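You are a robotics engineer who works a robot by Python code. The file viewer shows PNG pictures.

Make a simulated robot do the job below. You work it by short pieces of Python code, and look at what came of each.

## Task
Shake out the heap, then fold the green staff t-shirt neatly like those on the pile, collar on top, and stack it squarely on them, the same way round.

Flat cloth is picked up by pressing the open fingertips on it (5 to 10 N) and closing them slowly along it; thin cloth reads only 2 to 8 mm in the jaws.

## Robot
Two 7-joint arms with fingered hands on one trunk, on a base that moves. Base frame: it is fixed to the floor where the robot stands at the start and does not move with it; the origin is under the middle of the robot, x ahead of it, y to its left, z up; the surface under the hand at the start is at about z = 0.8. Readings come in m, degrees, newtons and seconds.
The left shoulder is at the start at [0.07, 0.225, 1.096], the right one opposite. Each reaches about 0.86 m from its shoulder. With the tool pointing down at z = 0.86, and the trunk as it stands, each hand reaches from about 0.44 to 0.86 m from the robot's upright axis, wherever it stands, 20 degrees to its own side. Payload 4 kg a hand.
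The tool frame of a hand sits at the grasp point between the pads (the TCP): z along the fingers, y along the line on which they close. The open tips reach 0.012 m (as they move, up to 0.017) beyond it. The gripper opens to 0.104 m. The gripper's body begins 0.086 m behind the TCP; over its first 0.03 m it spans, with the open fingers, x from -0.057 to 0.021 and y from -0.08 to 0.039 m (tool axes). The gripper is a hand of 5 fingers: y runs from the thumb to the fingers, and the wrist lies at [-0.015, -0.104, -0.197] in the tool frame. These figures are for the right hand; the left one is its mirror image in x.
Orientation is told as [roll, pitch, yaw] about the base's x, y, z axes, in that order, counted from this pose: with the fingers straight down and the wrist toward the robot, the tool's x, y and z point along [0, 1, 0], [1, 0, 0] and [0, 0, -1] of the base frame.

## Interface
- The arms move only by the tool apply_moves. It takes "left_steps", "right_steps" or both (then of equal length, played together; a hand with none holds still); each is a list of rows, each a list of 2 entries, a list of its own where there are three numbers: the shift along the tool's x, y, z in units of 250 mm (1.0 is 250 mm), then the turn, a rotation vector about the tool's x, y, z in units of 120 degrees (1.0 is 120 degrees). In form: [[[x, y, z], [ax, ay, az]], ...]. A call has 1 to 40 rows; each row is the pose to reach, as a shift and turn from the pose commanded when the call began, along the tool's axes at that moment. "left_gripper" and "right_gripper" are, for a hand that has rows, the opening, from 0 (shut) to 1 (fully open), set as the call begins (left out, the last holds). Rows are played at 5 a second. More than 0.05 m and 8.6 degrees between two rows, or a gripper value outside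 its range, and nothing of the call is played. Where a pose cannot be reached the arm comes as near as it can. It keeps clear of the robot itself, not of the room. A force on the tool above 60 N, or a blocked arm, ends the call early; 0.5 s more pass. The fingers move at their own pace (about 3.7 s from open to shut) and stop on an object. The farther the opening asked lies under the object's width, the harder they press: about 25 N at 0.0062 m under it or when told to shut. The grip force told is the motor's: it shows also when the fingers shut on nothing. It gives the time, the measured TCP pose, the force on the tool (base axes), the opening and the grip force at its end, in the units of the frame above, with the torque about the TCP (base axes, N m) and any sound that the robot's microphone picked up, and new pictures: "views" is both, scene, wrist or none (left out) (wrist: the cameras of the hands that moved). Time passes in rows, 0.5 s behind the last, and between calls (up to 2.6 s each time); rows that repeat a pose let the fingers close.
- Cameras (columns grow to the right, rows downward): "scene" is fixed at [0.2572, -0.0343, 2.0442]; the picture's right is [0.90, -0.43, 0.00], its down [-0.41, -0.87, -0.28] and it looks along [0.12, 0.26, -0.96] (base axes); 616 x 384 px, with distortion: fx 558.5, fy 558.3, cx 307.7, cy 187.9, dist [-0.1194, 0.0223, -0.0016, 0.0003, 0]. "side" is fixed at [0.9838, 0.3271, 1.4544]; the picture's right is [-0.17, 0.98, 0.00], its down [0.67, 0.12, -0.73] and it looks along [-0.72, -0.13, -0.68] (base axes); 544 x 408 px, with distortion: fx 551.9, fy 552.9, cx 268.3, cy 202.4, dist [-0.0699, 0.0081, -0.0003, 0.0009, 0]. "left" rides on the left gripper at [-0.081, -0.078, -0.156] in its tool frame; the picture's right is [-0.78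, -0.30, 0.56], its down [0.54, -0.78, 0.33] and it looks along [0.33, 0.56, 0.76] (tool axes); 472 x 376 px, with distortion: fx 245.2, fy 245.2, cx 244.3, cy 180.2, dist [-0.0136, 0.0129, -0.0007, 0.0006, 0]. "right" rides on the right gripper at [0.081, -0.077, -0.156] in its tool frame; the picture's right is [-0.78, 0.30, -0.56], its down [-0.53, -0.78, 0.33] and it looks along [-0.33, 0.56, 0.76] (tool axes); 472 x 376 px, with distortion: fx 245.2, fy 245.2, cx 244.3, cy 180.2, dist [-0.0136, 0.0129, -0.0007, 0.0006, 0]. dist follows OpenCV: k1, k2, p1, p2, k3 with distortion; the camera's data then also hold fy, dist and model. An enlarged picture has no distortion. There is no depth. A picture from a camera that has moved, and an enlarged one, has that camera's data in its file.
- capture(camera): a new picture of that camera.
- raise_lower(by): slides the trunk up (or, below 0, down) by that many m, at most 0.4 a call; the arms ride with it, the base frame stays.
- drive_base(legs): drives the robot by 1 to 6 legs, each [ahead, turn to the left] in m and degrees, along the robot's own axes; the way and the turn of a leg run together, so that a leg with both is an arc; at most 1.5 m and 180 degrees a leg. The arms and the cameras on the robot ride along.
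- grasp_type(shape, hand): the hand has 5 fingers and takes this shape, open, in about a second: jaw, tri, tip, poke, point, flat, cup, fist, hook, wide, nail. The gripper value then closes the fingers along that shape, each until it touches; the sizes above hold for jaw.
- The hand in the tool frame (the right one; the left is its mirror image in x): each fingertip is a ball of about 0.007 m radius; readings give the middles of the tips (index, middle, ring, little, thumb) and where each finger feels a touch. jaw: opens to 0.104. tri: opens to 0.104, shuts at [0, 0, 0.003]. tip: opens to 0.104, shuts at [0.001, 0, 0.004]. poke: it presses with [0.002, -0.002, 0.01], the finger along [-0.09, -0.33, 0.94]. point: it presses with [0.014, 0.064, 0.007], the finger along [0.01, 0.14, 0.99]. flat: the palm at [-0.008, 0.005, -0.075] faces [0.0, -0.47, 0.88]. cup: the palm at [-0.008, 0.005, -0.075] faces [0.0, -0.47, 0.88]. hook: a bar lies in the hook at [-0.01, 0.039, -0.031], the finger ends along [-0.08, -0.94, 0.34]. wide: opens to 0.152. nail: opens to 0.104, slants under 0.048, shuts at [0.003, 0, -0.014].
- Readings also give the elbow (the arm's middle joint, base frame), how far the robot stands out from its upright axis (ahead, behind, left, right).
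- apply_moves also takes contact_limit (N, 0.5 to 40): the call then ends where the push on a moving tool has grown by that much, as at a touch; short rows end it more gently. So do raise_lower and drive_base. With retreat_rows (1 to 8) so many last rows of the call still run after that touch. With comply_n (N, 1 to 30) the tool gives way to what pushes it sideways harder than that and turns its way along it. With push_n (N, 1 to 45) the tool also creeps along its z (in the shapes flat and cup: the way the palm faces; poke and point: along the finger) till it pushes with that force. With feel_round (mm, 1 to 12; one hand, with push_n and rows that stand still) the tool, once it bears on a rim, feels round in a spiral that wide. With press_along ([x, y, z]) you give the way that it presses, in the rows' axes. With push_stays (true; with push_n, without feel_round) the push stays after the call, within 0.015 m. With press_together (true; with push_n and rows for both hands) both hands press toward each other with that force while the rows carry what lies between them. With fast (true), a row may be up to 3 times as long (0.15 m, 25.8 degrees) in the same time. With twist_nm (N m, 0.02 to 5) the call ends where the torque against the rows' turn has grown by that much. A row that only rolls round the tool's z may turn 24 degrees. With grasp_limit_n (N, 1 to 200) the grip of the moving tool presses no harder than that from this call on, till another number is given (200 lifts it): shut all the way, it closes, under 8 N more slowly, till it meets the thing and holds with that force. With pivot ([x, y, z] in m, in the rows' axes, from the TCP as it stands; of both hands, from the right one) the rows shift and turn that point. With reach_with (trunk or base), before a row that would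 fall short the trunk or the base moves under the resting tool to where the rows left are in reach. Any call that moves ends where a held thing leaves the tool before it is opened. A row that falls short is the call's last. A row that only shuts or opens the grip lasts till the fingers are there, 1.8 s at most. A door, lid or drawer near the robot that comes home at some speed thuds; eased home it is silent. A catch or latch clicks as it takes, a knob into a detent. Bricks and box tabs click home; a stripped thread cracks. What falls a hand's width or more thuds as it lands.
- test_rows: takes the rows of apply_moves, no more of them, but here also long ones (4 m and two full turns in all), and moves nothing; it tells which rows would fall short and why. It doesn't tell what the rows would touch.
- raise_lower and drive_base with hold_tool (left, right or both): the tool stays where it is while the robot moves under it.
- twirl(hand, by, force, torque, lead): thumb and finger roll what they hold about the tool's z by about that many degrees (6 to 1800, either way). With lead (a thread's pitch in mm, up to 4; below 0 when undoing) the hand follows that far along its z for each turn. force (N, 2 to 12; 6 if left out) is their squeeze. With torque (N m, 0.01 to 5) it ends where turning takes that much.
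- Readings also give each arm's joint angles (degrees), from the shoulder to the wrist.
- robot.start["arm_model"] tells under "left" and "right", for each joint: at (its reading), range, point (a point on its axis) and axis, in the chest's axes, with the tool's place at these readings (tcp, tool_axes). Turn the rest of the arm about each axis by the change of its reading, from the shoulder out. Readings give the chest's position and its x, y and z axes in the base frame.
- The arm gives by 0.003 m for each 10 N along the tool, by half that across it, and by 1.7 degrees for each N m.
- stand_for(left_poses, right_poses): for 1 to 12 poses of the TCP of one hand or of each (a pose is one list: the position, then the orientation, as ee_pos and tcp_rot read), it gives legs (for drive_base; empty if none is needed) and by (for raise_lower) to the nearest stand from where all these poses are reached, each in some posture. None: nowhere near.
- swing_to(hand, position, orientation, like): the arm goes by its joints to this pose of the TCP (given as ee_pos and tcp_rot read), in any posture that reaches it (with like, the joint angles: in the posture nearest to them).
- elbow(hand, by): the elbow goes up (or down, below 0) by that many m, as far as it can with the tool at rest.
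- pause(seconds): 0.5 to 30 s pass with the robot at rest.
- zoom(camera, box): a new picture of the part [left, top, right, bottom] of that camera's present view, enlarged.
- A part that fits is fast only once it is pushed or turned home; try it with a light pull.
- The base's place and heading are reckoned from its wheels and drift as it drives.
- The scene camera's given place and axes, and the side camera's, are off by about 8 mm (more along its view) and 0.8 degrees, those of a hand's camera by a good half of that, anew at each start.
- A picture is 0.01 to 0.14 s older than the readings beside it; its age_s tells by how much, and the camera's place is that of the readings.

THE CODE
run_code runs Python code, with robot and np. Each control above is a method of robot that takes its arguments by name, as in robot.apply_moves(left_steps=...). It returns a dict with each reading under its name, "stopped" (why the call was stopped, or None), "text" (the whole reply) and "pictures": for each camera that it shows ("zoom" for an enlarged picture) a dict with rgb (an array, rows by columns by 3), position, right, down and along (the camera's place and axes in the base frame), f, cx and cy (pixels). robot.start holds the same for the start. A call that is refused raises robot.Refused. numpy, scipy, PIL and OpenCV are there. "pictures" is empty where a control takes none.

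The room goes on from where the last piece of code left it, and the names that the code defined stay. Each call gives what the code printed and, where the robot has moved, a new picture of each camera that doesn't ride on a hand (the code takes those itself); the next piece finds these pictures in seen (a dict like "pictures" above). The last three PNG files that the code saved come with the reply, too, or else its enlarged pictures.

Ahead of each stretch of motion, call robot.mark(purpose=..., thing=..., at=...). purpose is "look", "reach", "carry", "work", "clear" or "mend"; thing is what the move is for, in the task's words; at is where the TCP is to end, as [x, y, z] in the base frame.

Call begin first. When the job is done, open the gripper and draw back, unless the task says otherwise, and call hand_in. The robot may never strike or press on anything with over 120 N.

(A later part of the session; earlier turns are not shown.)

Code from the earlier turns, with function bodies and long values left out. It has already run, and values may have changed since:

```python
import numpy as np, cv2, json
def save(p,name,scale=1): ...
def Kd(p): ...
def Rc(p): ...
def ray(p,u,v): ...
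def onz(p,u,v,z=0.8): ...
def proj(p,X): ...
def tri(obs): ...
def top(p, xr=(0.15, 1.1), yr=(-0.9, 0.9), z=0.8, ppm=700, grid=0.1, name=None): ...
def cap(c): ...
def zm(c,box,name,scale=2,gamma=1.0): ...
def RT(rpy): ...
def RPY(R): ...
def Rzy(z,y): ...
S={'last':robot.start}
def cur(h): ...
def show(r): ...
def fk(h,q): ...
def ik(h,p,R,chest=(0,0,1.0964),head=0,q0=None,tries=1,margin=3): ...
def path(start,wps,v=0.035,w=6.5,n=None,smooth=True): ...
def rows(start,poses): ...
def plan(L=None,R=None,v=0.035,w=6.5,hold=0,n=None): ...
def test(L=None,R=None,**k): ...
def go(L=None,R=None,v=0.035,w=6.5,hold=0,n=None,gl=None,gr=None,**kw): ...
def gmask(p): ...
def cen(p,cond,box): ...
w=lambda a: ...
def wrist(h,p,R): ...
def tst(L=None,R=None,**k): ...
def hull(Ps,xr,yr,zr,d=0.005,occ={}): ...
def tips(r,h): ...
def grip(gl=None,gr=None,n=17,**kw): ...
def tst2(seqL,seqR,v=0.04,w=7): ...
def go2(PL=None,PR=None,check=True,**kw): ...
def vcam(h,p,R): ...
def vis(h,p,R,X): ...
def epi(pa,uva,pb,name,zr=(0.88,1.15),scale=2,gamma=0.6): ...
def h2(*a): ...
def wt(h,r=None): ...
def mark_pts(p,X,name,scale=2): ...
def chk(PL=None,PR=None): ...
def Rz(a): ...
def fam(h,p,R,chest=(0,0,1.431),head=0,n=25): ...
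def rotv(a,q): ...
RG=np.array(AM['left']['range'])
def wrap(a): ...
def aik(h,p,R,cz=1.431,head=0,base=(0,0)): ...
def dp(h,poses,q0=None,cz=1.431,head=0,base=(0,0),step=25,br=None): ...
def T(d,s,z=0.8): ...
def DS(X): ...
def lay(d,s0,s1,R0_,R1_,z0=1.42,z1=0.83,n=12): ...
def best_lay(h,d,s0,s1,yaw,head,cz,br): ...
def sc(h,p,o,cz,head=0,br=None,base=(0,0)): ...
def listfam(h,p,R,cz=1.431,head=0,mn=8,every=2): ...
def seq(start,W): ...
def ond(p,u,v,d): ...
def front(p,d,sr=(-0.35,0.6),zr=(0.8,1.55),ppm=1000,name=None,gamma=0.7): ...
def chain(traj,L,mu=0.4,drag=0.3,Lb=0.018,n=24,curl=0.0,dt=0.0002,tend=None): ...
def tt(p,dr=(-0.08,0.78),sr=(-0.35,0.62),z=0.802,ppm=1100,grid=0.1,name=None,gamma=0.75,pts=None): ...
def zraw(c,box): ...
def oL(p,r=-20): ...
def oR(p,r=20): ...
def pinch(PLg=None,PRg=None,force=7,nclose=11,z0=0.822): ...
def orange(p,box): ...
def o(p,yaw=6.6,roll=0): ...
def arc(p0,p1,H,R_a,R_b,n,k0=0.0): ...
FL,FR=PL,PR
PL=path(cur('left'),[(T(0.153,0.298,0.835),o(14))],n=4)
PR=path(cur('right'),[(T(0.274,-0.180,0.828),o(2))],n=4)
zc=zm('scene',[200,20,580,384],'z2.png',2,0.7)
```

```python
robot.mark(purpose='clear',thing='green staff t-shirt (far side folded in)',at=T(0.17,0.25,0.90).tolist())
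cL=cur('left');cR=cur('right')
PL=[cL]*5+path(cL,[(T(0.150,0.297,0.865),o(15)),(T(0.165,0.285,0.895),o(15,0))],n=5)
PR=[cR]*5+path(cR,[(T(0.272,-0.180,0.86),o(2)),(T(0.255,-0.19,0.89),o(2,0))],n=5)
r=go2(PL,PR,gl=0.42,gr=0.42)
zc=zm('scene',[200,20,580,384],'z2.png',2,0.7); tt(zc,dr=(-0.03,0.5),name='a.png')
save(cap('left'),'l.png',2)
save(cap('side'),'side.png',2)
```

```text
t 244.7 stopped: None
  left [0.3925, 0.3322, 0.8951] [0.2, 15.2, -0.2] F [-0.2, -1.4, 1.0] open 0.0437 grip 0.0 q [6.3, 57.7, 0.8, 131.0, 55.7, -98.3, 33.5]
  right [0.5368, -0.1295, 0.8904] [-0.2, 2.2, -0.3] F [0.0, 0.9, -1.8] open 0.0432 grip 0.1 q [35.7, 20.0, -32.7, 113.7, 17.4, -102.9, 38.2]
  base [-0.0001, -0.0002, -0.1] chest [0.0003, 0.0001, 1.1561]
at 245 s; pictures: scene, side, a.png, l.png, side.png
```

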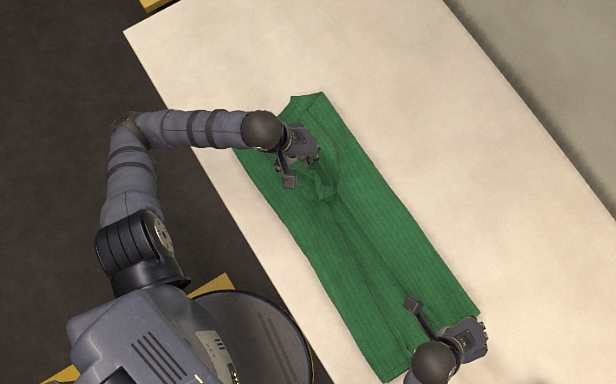

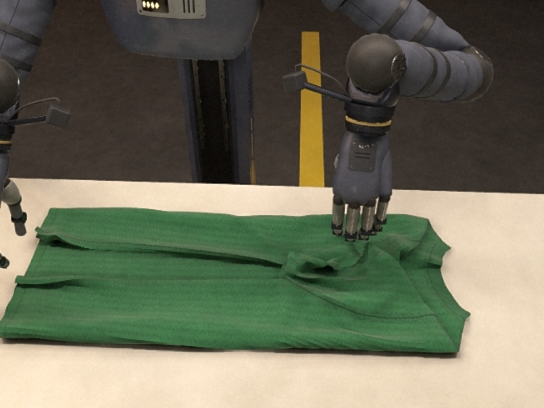

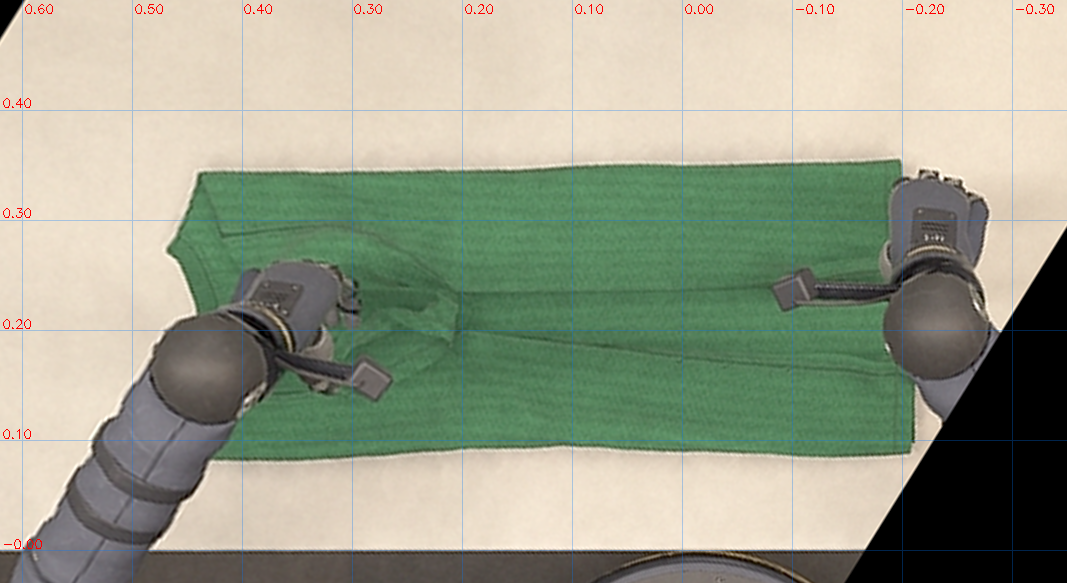

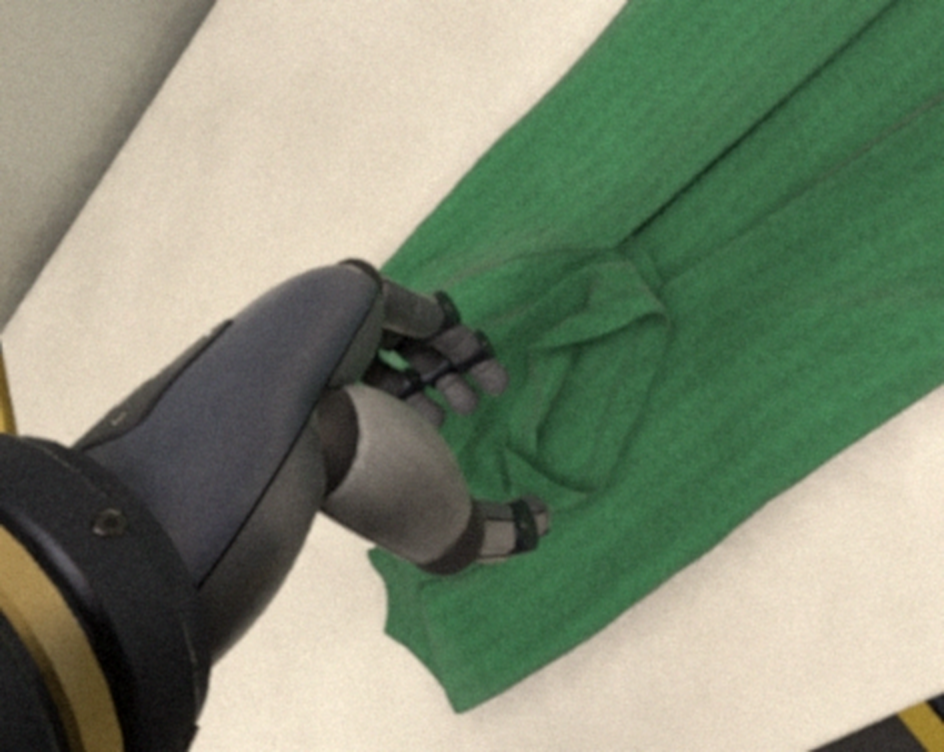

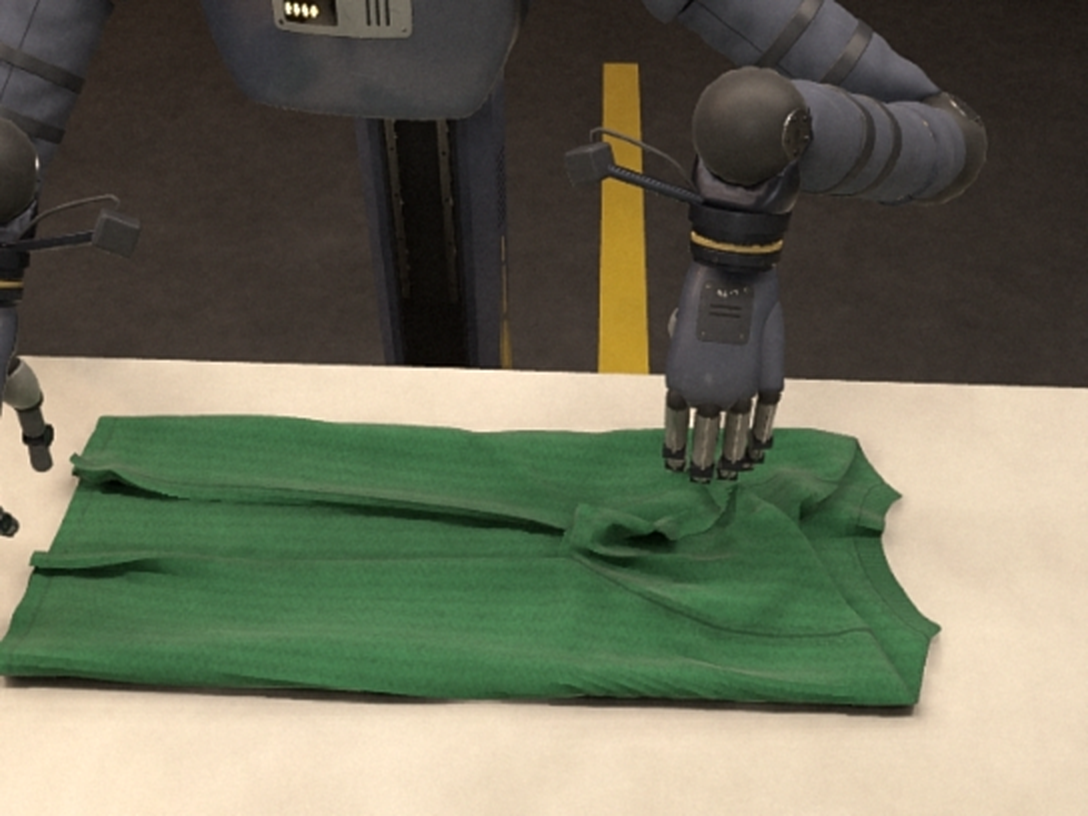

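```python
zs=zm('side',[265,220,395,317],'z3.png',2,0.7)
zs2=zm('scene',[270,130,370,220],'z4.png',2,0.7)
zl=zm('left',[225,110,365,270],'z5.png',2.2,0.7)
```

```text
at 245 s; pictures: z3.png, z4.png, z5.png
```

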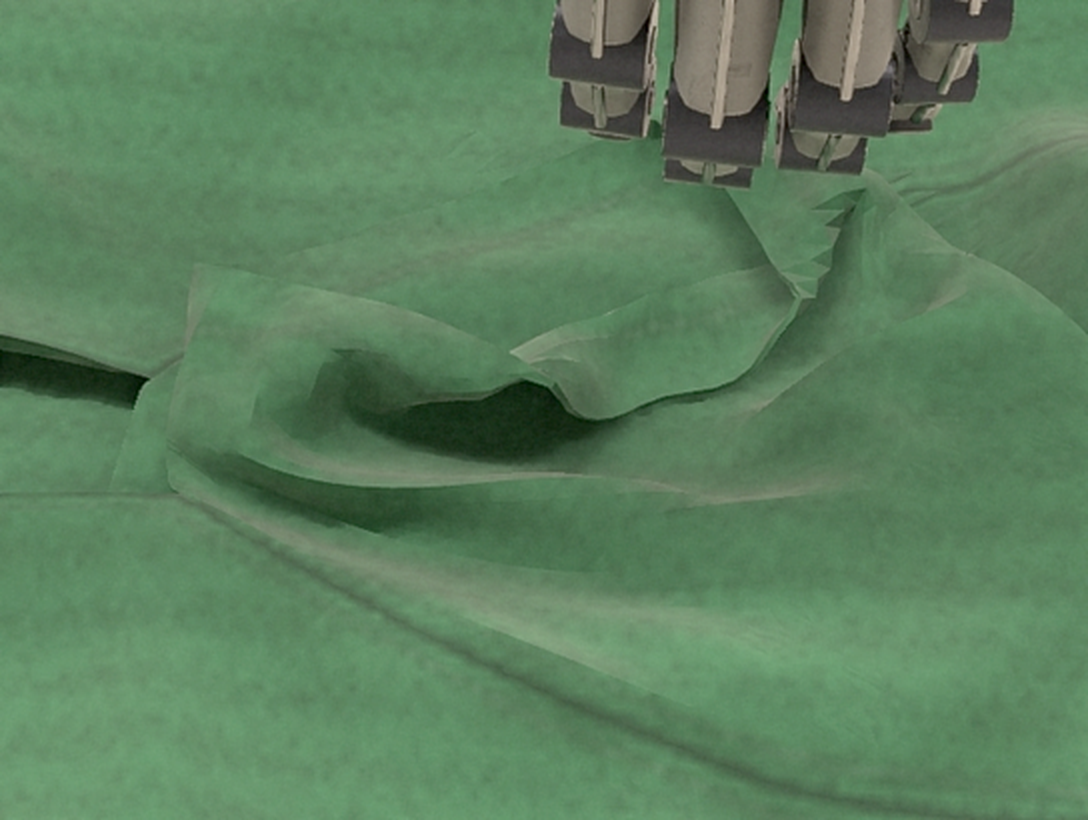

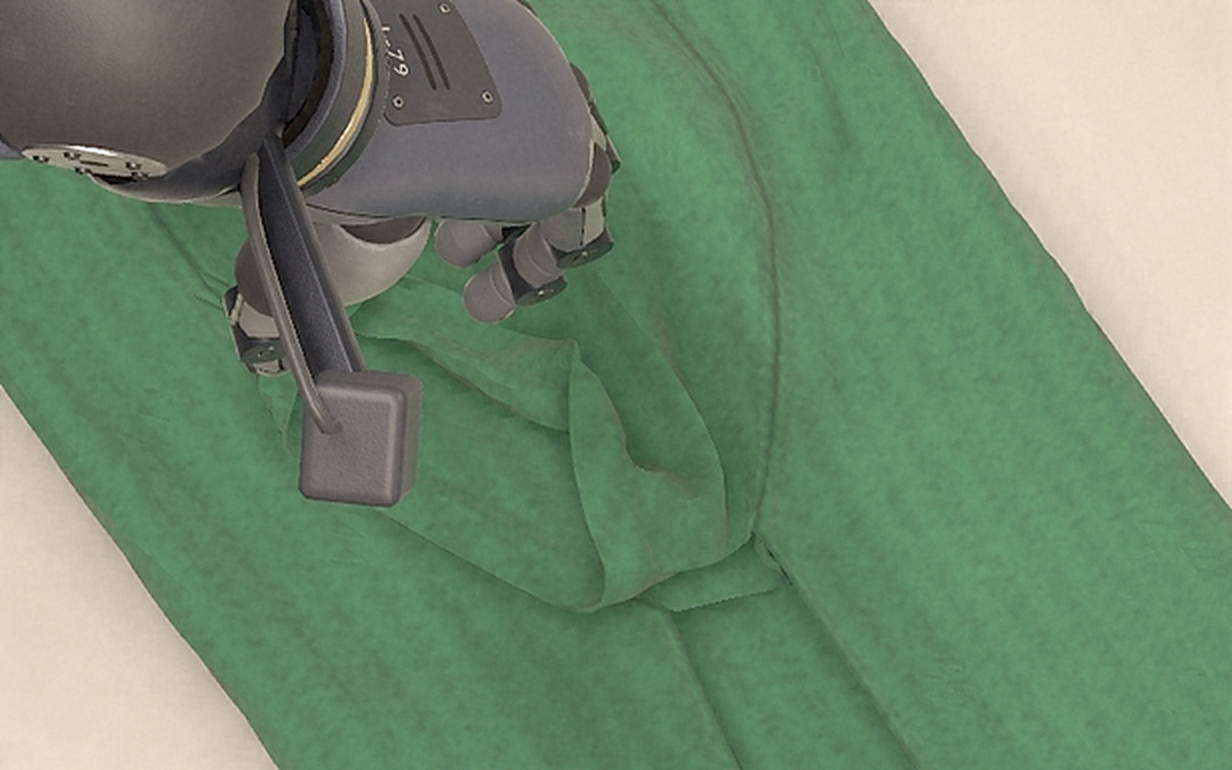

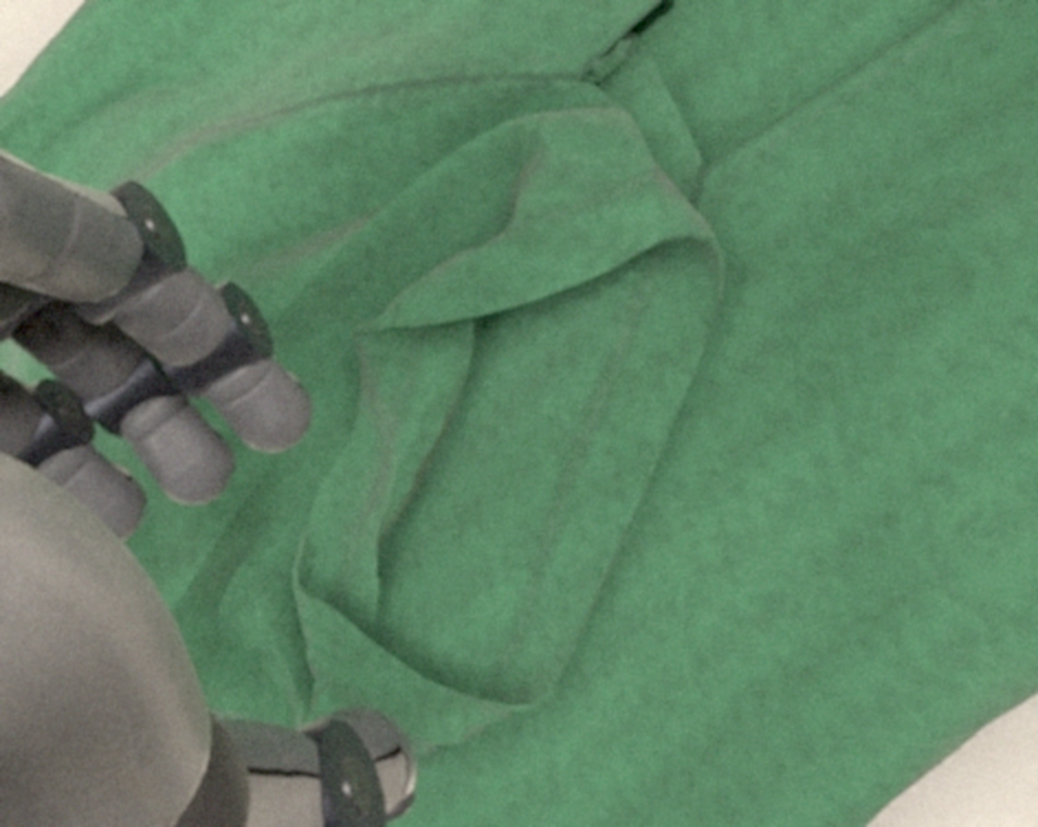

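```python
def q2(p,u,v,k=2): return (p,(u+.5)/k-.5,(v+.5)/k-.5)
for nm,a,b,c in [('tip',(600,418),(575,342),(360,332)),('cuffcorner',(195,265),(603,603),(712,238)),('armpit',(175,490),(753,535),(588,78)),('fold2',(512,352),(570,430),(474,322)),('top',(803,297),None,(298,578)),('ridge',(400,486),(712,440),(470,155))]:
    L=[q2(zs,*a),q2(zl,*c,k=2.2)]
    if b: L.append(q2(zs2,*b))
    X=tri(L); print(nm,X if not isinstance(X,tuple) else (DS(X[0]).round(3),X[1]) , DS(X).round(3) if not isinstance(X,tuple) else '')
print(RG)
im=tt(zs2,dr=(0.08,0.33),sr=(0.15,0.40),z=0.82,ppm=3500,grid=0.05,name='a.png')
im=tt(zl,dr=(0.08,0.33),sr=(0.15,0.40),z=0.82,ppm=3500,grid=0.05,name='b.png')
```

```text
tip (array([0.216, 0.272, 0.824]), [np.float64(0.009247414862714532), np.float64(0.006176722690189092), np.float64(0.0031293571571819005)]) 
cuffcorner (array([0.184, 0.204, 0.827]), [np.float64(0.0038218628959137643), np.float64(0.002657393514950022), np.float64(0.001191365658950083)]) 
armpit (array([0.229, 0.202, 0.816]), [np.float64(0.00470248472699466), np.float64(0.003120757368564584), np.float64(0.0018683811013665381)]) 
fold2 (array([0.202, 0.254, 0.824]), [np.float64(0.012436571515974455), np.float64(0.007760396382226848), np.float64(0.004729714244338488)]) 
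top (array([0.183, 0.315, 0.822]), [np.float64(0.005509218337844893), np.float64(0.005509218337845002)]) 
ridge (array([0.232, 0.233, 0.821]), [np.float64(0.013094981596690052), np.float64(0.00722501652735076), np.float64(0.006236529440316244)]) 
[[ -66.  170.]
 [ -23.  147.]
 [-147.  147.]
 [   2.  144.]
 [-164.  164.]
 [-115.  115.]
 [-172.  172.]]
at 245 s; pictures: a.png, b.png
```

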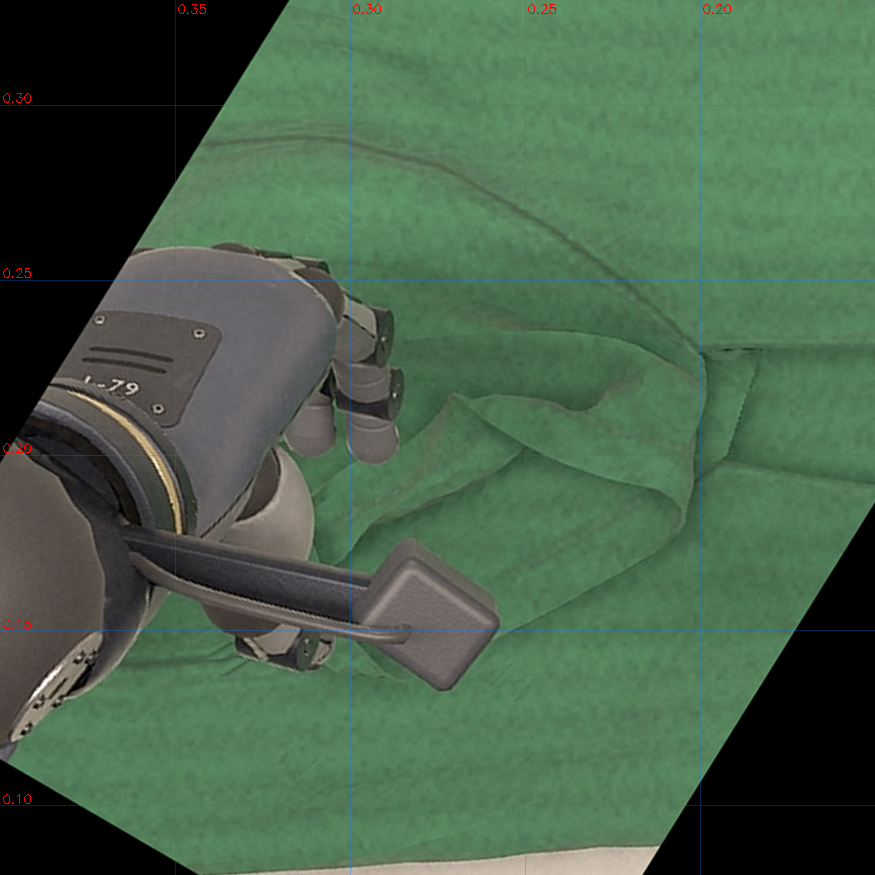

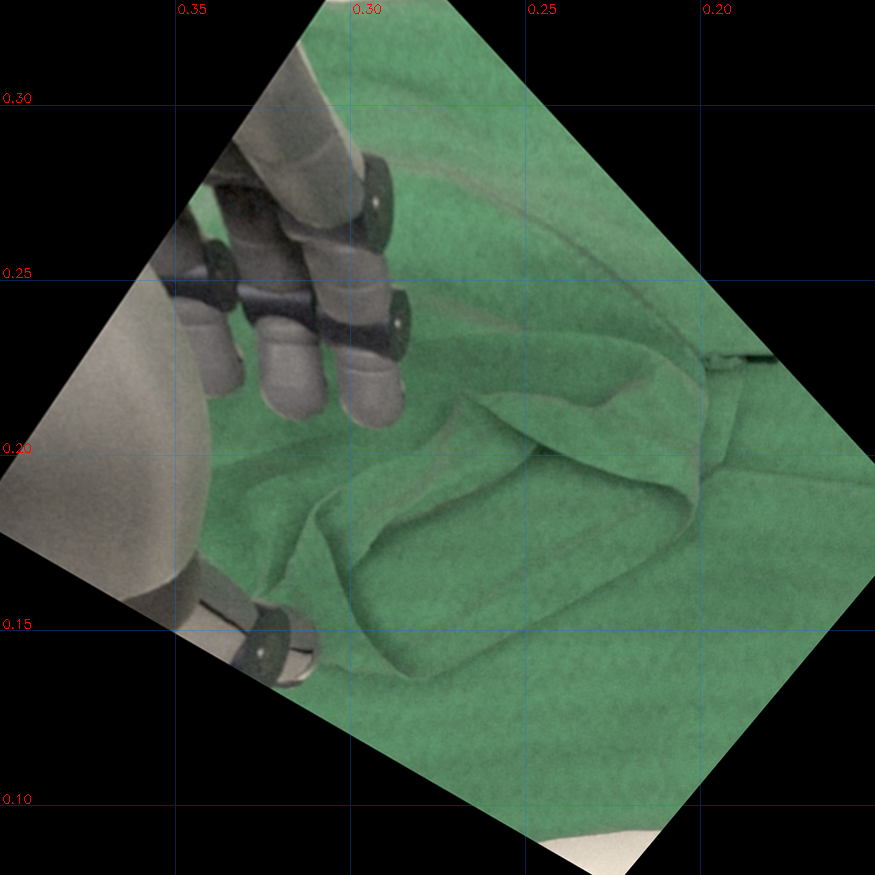

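```python
def ot(yaw,pitch=0.7,roll=0): return RT([roll,pitch,yaw+6.6])   # yaw counted from the table's depth direction
def scT(h,d,s,z,R,cz,phi,bd=-0.263,bs=0.0):
    b=T(bd,bs,0)[:2]
    return sc(h,T(d,s,z),R,cz,head=phi+6.6,br=-1,base=b)
print('stroke',[scT('left',d,0.26,0.835,ot(0,20),cz,-6.6) for cz in (1.25,1.35,1.44) for d in (0.2,0.13)])
K={'K1':(-0.19,0.813),'K2':(-0.46,0.98),'K3':(-0.22,1.12),'K4':(0.10,0.83),'K4b':(0.03,0.83),'K6':(-0.2,1.2)}
for cz in (1.35,1.44):
  for phi in (-6.6,-20,-35,-50):
    print('cz',cz,'phi',phi)
    for yl,yr in ((-90,-90),(-75,-65),(-60,-45)):
        print('   ',yl,yr,{k:(scT('left',0.325,s,z,ot(yl),cz,phi),scT('right',0.11,s,z,ot(yr),cz,phi)) for k,(s,z) in K.items()})
```

```text
stroke [48, 29, 60, 51, 57, 60]
cz 1.35 phi -6.6
    -90 -90 {'K1': (-99, 8), 'K2': (-99, 25), 'K3': (2, 2), 'K4': (35, -24), 'K4b': (27, -7), 'K6': (6, 10)}
    -75 -65 {'K1': (-99, 18), 'K2': (-99, 34), 'K3': (6, 13), 'K4': (40, -15), 'K4b': (32, -1), 'K6': (10, 19)}
    -60 -45 {'K1': (-99, 27), 'K2': (-99, 32), 'K3': (8, 6), 'K4': (43, -9), 'K4b': (35, 3), 'K6': (11, 9)}
cz 1.35 phi -20
    -90 -90 {'K1': (10, 13), 'K2': (-99, 27), 'K3': (27, 8), 'K4': (55, -99), 'K4b': (49, -22), 'K6': (30, 12)}
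    -75 -65 {'K1': (17, 19), 'K2': (-99, 33), 'K3': (29, 21), 'K4': (59, -29), 'K4b': (52, -13), 'K6': (32, 20)}
    -60 -45 {'K1': (19, 26), 'K2': (-99, 44), 'K3': (29, 22), 'K4': (60, -20), 'K4b': (54, -6), 'K6': (32, 25)}
cz 1.35 phi -35
    -90 -90 {'K1': (39, 0), 'K2': (-99, 29), 'K3': (52, 5), 'K4': (60, -99), 'K4b': (60, -99), 'K6': (55, 3)}
    -75 -65 {'K1': (41, 7), 'K2': (-99, 36), 'K3': (53, 10), 'K4': (60, -99), 'K4b': (60, -26), 'K6': (56, 8)}
    -60 -45 {'K1': (42, 13), 'K2': (-99, 45), 'K3': (53, 17), 'K4': (60, -31), 'K4b': (60, -17), 'K6': (53, 15)}
cz 1.35 phi -50
    -90 -90 {'K1': (60, -16), 'K2': (27, 13), 'K3': (60, -9), 'K4': (41, -99), 'K4b': (46, -99), 'K6': (52, -12)}
    -75 -65 {'K1': (60, -6), 'K2': (30, 21), 'K3': (56, -2), 'K4': (38, -99), 'K4b': (43, -38), 'K6': (52, -5)}
    -60 -45 {'K1': (60, 0), 'K2': (30, 26), 'K3': (50, 3), 'K4': (35, -42), 'K4b': (60, -26), 'K6': (47, 0)}
cz 1.44 phi -6.6
    -90 -90 {'K1': (-99, 19), 'K2': (-99, 29), 'K3': (0, -2), 'K4': (-99, -99), 'K4b': (-99, -18), 'K6': (6, 2)}
    -75 -65 {'K1': (-99, 27), 'K2': (-99, 41), 'K3': (4, 12), 'K4': (24, -99), 'K4b': (14, -8), 'K6': (10, 11)}
    -60 -45 {'K1': (-99, 33), 'K2': (-99, 49), 'K3': (6, 14), 'K4': (30, -16), 'K4b': (22, 0), 'K6': (11, 8)}
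cz 1.44 phi -20
    -90 -90 {'K1': (-99, 7), 'K2': (-99, 31), 'K3': (25, 4), 'K4': (41, -99), 'K4b': (35, -99), 'K6': (30, 5)}
    -75 -65 {'K1': (-99, 15), 'K2': (-99, 39), 'K3': (27, 19), 'K4': (46, -99), 'K4b': (40, -23), 'K6': (32, 18)}
    -60 -45 {'K1': (-99, 21), 'K2': (-99, 51), 'K3': (28, 25), 'K4': (50, -99), 'K4b': (43, -12), 'K6': (32, 24)}
cz 1.44 phi -35
    -90 -90 {'K1': (-99, -10), 'K2': (-99, 29), 'K3': (50, 5), 'K4': (55, -99), 'K4b': (53, -99), 'K6': (55, 2)}
    -75 -65 {'K1': (27, 0), 'K2': (-99, 38), 'K3': (51, 10), 'K4': (56, -99), 'K4b': (56, -99), 'K6': (57, 8)}
    -60 -45 {'K1': (30, 7), 'K2': (-99, 43), 'K3': (51, 17), 'K4': (60, -99), 'K4b': (60, -26), 'K6': (56, 14)}
cz 1.44 phi -50
    -90 -90 {'K1': (46, -99), 'K2': (-99, 9), 'K3': (60, -8), 'K4': (49, -99), 'K4b': (56, -99), 'K6': (60, -12)}
    -75 -65 {'K1': (50, -15), 'K2': (20, 17), 'K3': (60, -1), 'K4': (44, -99), 'K4b': (52, -99), 'K6': (53, -5)}
    -60 -45 {'K1': (50, -6), 'K2': (21, 23), 'K3': (55, 4), 'K4': (40, -99), 'K4b': (60, -99), 'K6': (46, 0)}
at 245 s; pictures: none, as the robot has not moved
```

```python
def pairm(s,z,yl,yr,cz,phi,bd,bs,dl=0.325,dr=0.11,pitch=0.7):
    return min(scT('left',dl,s,z,ot(yl,pitch),cz,phi,bd,bs),scT('right',dr,s,z,ot(yr,pitch),cz,phi,bd,bs))
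import time; t0=time.time()
for bd in (-0.263,-0.33):
  for cz in (1.15,1.25,1.33):
    print('bd',bd,'cz',cz)
    for yl,yr in ((-90,-85),(-75,-60)):
        out=[]
        for ds in (-0.55,-0.45,-0.35,-0.25,-0.15,-0.05,0.05,0.15):
            ms=[(pairm(ds,0.815,yl,yr,cz,phi,bd,0.0),phi) for phi in range(-70,31,10)]
            m=max(ms); out.append('%.2f:%d@%d'%(ds,m[0],m[1]))
        print('   ',yl,yr,out)
print(time.time()-t0)
```

```text
bd -0.263 cz 1.15
    -90 -85 ['-0.55:2@-60', '-0.45:15@-50', '-0.35:17@-40', '-0.25:13@-30', '-0.15:3@-20', '-0.05:0@10', '0.05:6@10', '0.15:4@20']
    -75 -60 ['-0.55:10@-60', '-0.45:23@-50', '-0.35:25@-40', '-0.25:21@-20', '-0.15:12@-20', '-0.05:5@-10', '0.05:0@20', '0.15:-4@20']
bd -0.263 cz 1.25
    -90 -85 ['-0.55:-99@30', '-0.45:11@-50', '-0.35:16@-40', '-0.25:13@-30', '-0.15:6@-20', '-0.05:0@0', '0.05:2@10', '0.15:-8@10']
    -75 -60 ['-0.55:-99@30', '-0.45:19@-50', '-0.35:25@-40', '-0.25:20@-30', '-0.15:13@-10', '-0.05:7@-10', '0.05:2@10', '0.15:0@20']
bd -0.263 cz 1.33
    -90 -85 ['-0.55:-99@30', '-0.45:-10@-60', '-0.35:14@-40', '-0.25:14@-30', '-0.15:9@-20', '-0.05:4@-10', '0.05:-2@0', '0.15:-29@0']
    -75 -60 ['-0.55:-99@30', '-0.45:0@-60', '-0.35:21@-40', '-0.25:22@-30', '-0.15:15@-20', '-0.05:9@0', '0.05:2@10', '0.15:-7@10']
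bd -0.33 cz 1.15
    -90 -85 ['-0.55:-99@30', '-0.45:-15@-60', '-0.35:10@-40', '-0.25:10@-30', '-0.15:6@-10', '-0.05:3@-10', '0.05:-1@0', '0.15:-21@0']
    -75 -60 ['-0.55:-99@30', '-0.45:11@-50', '-0.35:18@-40', '-0.25:17@-30', '-0.15:13@-10', '-0.05:11@0', '0.05:2@10', '0.15:-2@10']
bd -0.33 cz 1.25
    -90 -85 ['-0.55:-99@30', '-0.45:-99@30', '-0.35:-7@-50', '-0.25:9@-30', '-0.15:7@-20', '-0.05:2@-10', '0.05:-15@-10', '0.15:-99@30']
    -75 -60 ['-0.55:-99@30', '-0.45:-9@-60', '-0.35:15@-40', '-0.25:17@-30', '-0.15:13@-20', '-0.05:7@-10', '0.05:2@0', '0.15:-17@0']
bd -0.33 cz 1.33
    -90 -85 ['-0.55:-99@30', '-0.45:-99@30', '-0.35:-99@30', '-0.25:-7@-40', '-0.15:-8@-30', '-0.05:-12@-20', '0.05:-99@30', '0.15:-99@30']
    -75 -60 ['-0.55:-99@30', '-0.45:-99@30', '-0.35:-2@-50', '-0.25:1@-40', '-0.15:11@-20', '-0.05:-4@-20', '0.05:-12@-10', '0.15:-99@30']
0.8815386295318604
at 245 s; pictures: none, as the robot has not moved
```

```python
def otp(yaw,pitch=0.7,roll=0):  # pitch and roll in the hand's own heading
    return Rz(yaw+6.6)@RT([roll,pitch,0])
print(np.allclose(otp(-90),ot(-90)))
def best(h,d,s,z,opts,cz,phi,bd,bs):
    return max(scT(h,d,s,z,R,cz,phi,bd,bs) for R in opts)
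t0=time.time()
for bd in (-0.22,-0.263,-0.30):
  for bs in (0.0,0.08,0.16,0.24):
    r1=[]
    for cz in (1.15,1.22,1.29):
      for phi in (-60,-55,-50,-45,-40,-35):
        k1=pairm(-0.19,0.813,-100,-100,cz,phi,bd,bs)
        if k1<5: continue
        # farthest drag end
        far=None
        for s in np.arange(-0.30,-0.64,-0.02):
            m=min(best('left',0.325,s,1.0,[ot(-100,p) for p in (0,-15,-30)],cz,phi,bd,bs),best('right',0.11,s,1.0,[ot(-100,p) for p in (0,-15,-30)],cz,phi,bd,bs))
            if m>=8: far=s
        if far is not None: r1.append((round(-far,2),k1,cz,phi))
    r1.sort(reverse=True)
    out=[]
    for sc_ in (0.0,0.05,0.10,0.15):
        ms=max((pairm(sc_,0.815,-80,-65,cz,phi,bd,bs),cz,phi) for cz in (1.15,1.22,1.29,1.36) for phi in range(-35,16,5))
        out.append((sc_,ms))
    print(bd,bs,r1[:2],out)
print(time.time()-t0)
```

```text
True
-0.22 0.0 [] [(0.0, (8, 1.15, 15)), (0.05, (5, 1.15, 15)), (0.1, (2, 1.36, 15)), (0.15, (-2, 1.29, 15))]
-0.22 0.08 [(np.float64(0.46), 8, 1.22, -40), (np.float64(0.46), 7, 1.15, -40)] [(0.0, (11, 1.36, -10)), (0.05, (8, 1.36, -5)), (0.1, (7, 1.22, 15)), (0.15, (5, 1.36, 10))]
-0.22 0.16 [(np.float64(0.44), 7, 1.22, -50), (np.float64(0.44), 7, 1.15, -50)] [(0.0, (16, 1.36, -15)), (0.05, (12, 1.36, -10)), (0.1, (9, 1.36, -5)), (0.15, (9, 1.15, 15))]
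-0.22 0.24 [(np.float64(0.38), 9, 1.15, -55), (np.float64(0.38), 7, 1.22, -55)] [(0.0, (21, 1.36, -30)), (0.05, (19, 1.36, -20)), (0.1, (16, 1.36, -15)), (0.15, (12, 1.36, -10))]
-0.263 0.0 [] [(0.0, (8, 1.36, 0)), (0.05, (4, 1.29, 5)), (0.1, (2, 1.29, 10)), (0.15, (0, 1.22, 15))]
-0.263 0.08 [(np.float64(0.4), 9, 1.22, -35), (np.float64(0.4), 9, 1.15, -35)] [(0.0, (11, 1.36, -10)), (0.05, (8, 1.36, -5)), (0.1, (5, 1.36, 0)), (0.15, (3, 1.29, 10))]
-0.263 0.16 [(np.float64(0.38), 8, 1.15, -45), (np.float64(0.36), 13, 1.15, -40)] [(0.0, (16, 1.36, -20)), (0.05, (12, 1.36, -15)), (0.1, (10, 1.36, -5)), (0.15, (7, 1.36, 0))]
-0.263 0.24 [(np.float64(0.32), 9, 1.15, -50), (np.float64(0.32), 6, 1.22, -50)] [(0.0, (20, 1.29, -25)), (0.05, (17, 1.29, -20)), (0.1, (15, 1.36, -15)), (0.15, (13, 1.36, -10))]
-0.3 0.0 [] [(0.0, (8, 1.29, 0)), (0.05, (5, 1.22, 5)), (0.1, (3, 1.22, 10)), (0.15, (0, 1.15, 15))]
-0.3 0.08 [(np.float64(0.36), 6, 1.22, -35), (np.float64(0.36), 6, 1.15, -35)] [(0.0, (10, 1.29, -10)), (0.05, (8, 1.29, -5)), (0.1, (5, 1.29, 0)), (0.15, (3, 1.22, 10))]
-0.3 0.16 [(np.float64(0.32), 9, 1.15, -40), (np.float64(0.3), 8, 1.22, -40)] [(0.0, (17, 1.22, -15)), (0.05, (13, 1.29, -10)), (0.1, (11, 1.29, -5)), (0.15, (8, 1.29, 0))]
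-0.3 0.24 [] [(0.0, (19, 1.22, -25)), (0.05, (18, 1.15, -15)), (0.1, (14, 1.29, -15)), (0.15, (12, 1.29, -10))]
4.449589490890503
at 245 s; pictures: none, as the robot has not moved
```

```python
Rs_=otp(8,22)
mid=np.array(tips(S['last'],'left'))[1]
def tcp_for(tip,R,m=mid): return tip-R@m
a0=tcp_for(T(0.240,0.272,0.829),Rs_); a1=tcp_for(T(0.21,0.267,0.8275),Rs_); a2=tcp_for(T(0.175,0.261,0.828),Rs_); a3=tcp_for(T(0.160,0.258,0.84),otp(8,24))
print(DS(a0).round(3),DS(a3).round(3))
PLa=path(cur('left'),[(a0+[0,0,0.03],Rs_),(a0,Rs_)],v=0.02,w=5)
print(len(PLa),chk(PLa+[(a1,Rs_),(a2,Rs_),(a3,otp(8,24))]))
robot.mark(purpose='work',thing='smooth the turned-back cuff of the green t-shirt',at=a3.tolist())
r=go2(PLa)
print(DS(wt('left')).round(3).tolist())
zs=zm('side',[265,220,395,317],'z3.png',2,0.7)
zl=zm('left',[205,130,345,290],'z5.png',2.2,0.7)
```

```text
[0.217 0.258 0.843] [0.137 0.244 0.855]
5 every row is in reach
t 246.1 stopped: None
  left [0.4472, 0.3111, 0.8429] [-0.1, 22.1, 14.7] F [0.0, -0.4, 0.5] open 0.0437 grip 0.0 q [23.6, 51.6, -22.3, 115.6, 48.4, -99.7, 47.7]
  right [0.5368, -0.1291, 0.8902] [-0.3, 2.3, -0.2] F [-0.8, 0.5, -1.3] open 0.0432 grip 0.0 q [35.7, 20.0, -32.8, 113.6, 17.4, -102.8, 38.1]
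  base [-0.0001, -0.0002, -0.1] chest [0.0004, 0.0002, 1.157]
[[0.243, 0.256, 0.829], [0.24, 0.272, 0.829], [0.24, 0.288, 0.833], [0.244, 0.304, 0.842], [0.188, 0.253, 0.851]]
at 246 s; pictures: scene, side, z3.png, z5.png
```

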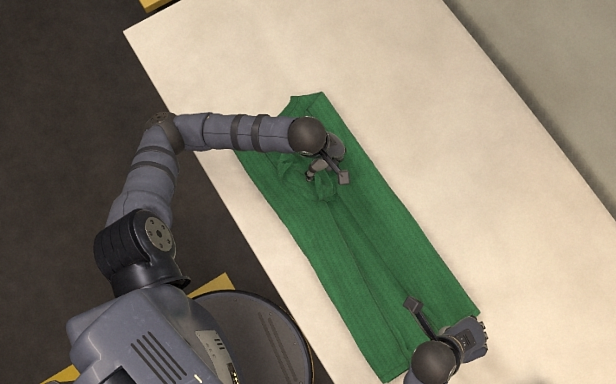

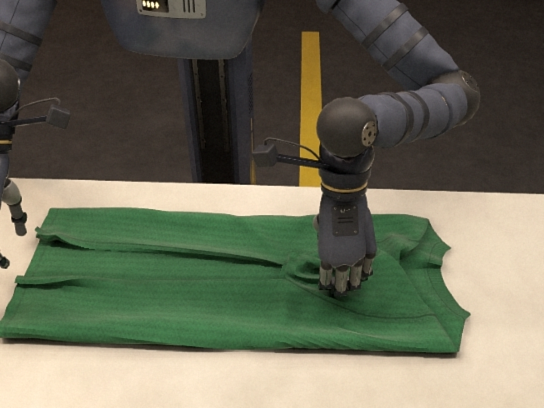

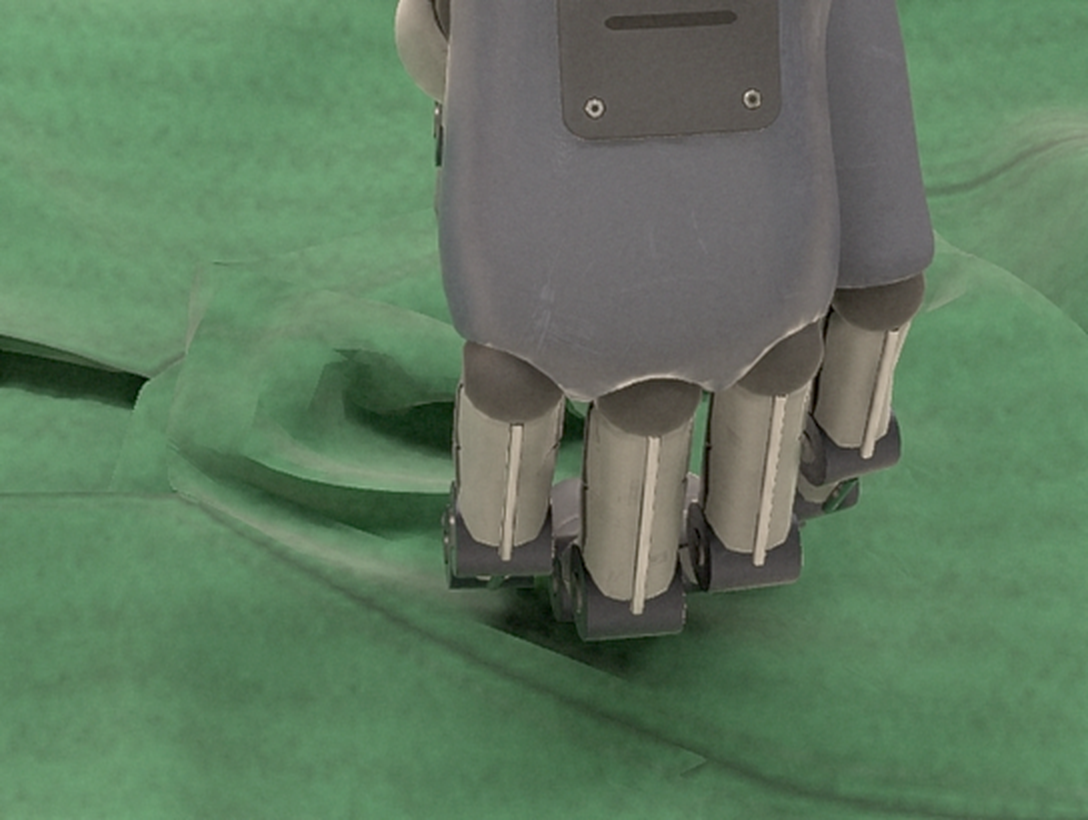

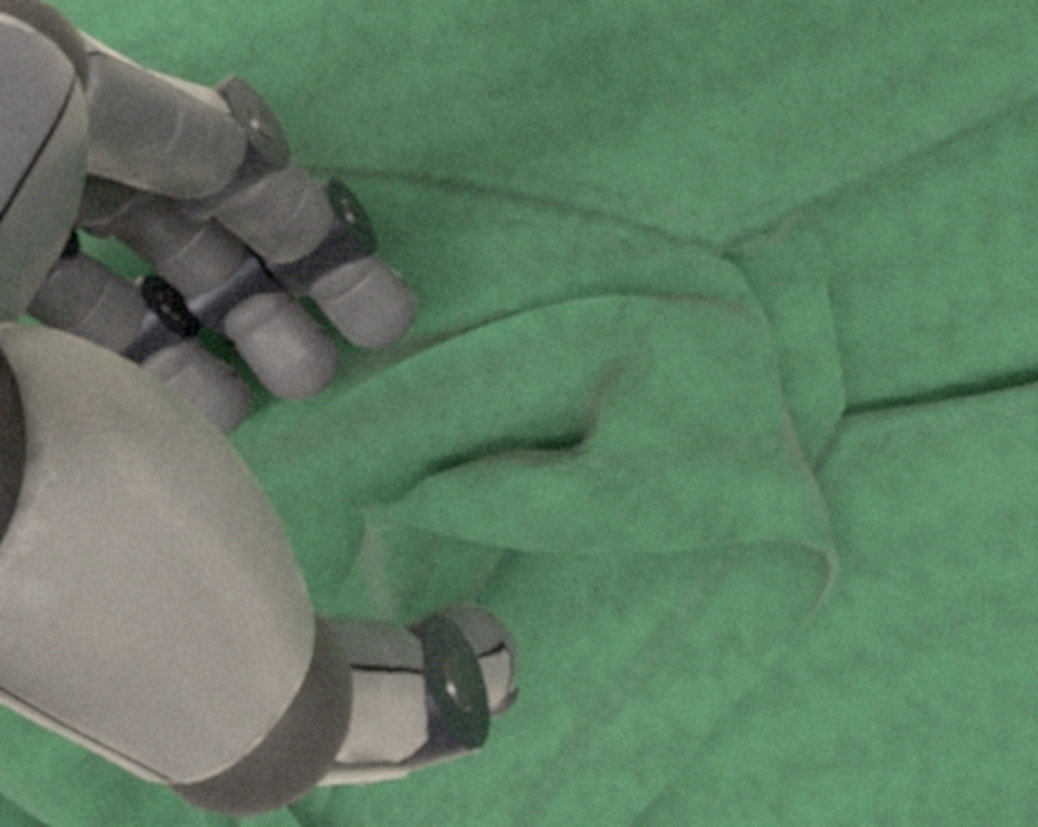

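```python
a1=tcp_for(T(0.222,0.269,0.8262),Rs_); a2=tcp_for(T(0.178,0.261,0.8262),Rs_); a3=tcp_for(T(0.160,0.258,0.836),otp(8,23)); a4=tcp_for(T(0.165,0.255,0.875),otp(2,23))
PL=path(cur('left'),[(a1,Rs_),(a2,Rs_),(a3,otp(8,23)),(a4,otp(2,23))],v=0.012,w=4)
r=go2(PL)
zs=zm('side',[265,220,395,317],'z3.png',2,0.7)
zl=zm('left',[205,80,385,260],'z5.png',2.2,0.7)
zc=zm('scene',[200,20,580,384],'z2.png',2,0.7); tt(zc,dr=(-0.03,0.5),name='a.png')
zs=zm('side',[265,220,395,317],'z3.png',2,0.7)
zl=zm('left',[205,80,385,260],'z5.png',2.2,0.7)
```

```text
t 248.8 stopped: None
  left [0.3722, 0.2873, 0.8894] [-0.3, 22.9, 8.4] F [3.1, 1.0, 0.3] open 0.0437 grip 0.1 q [21.6, 61.9, -20.6, 132.8, 60.3, -101.7, 55.2]
  right [0.5367, -0.1292, 0.8902] [-0.3, 2.2, -0.2] F [-0.2, 1.1, -0.8] open 0.0432 grip 0.0 q [35.8, 20.0, -32.8, 113.6, 17.4, -102.9, 38.1]
  base [-0.0001, -0.0002, -0.1] chest [-0.0, 0.0001, 1.156]
at 249 s; pictures: scene, side, a.png, z3.png, z5.png
```

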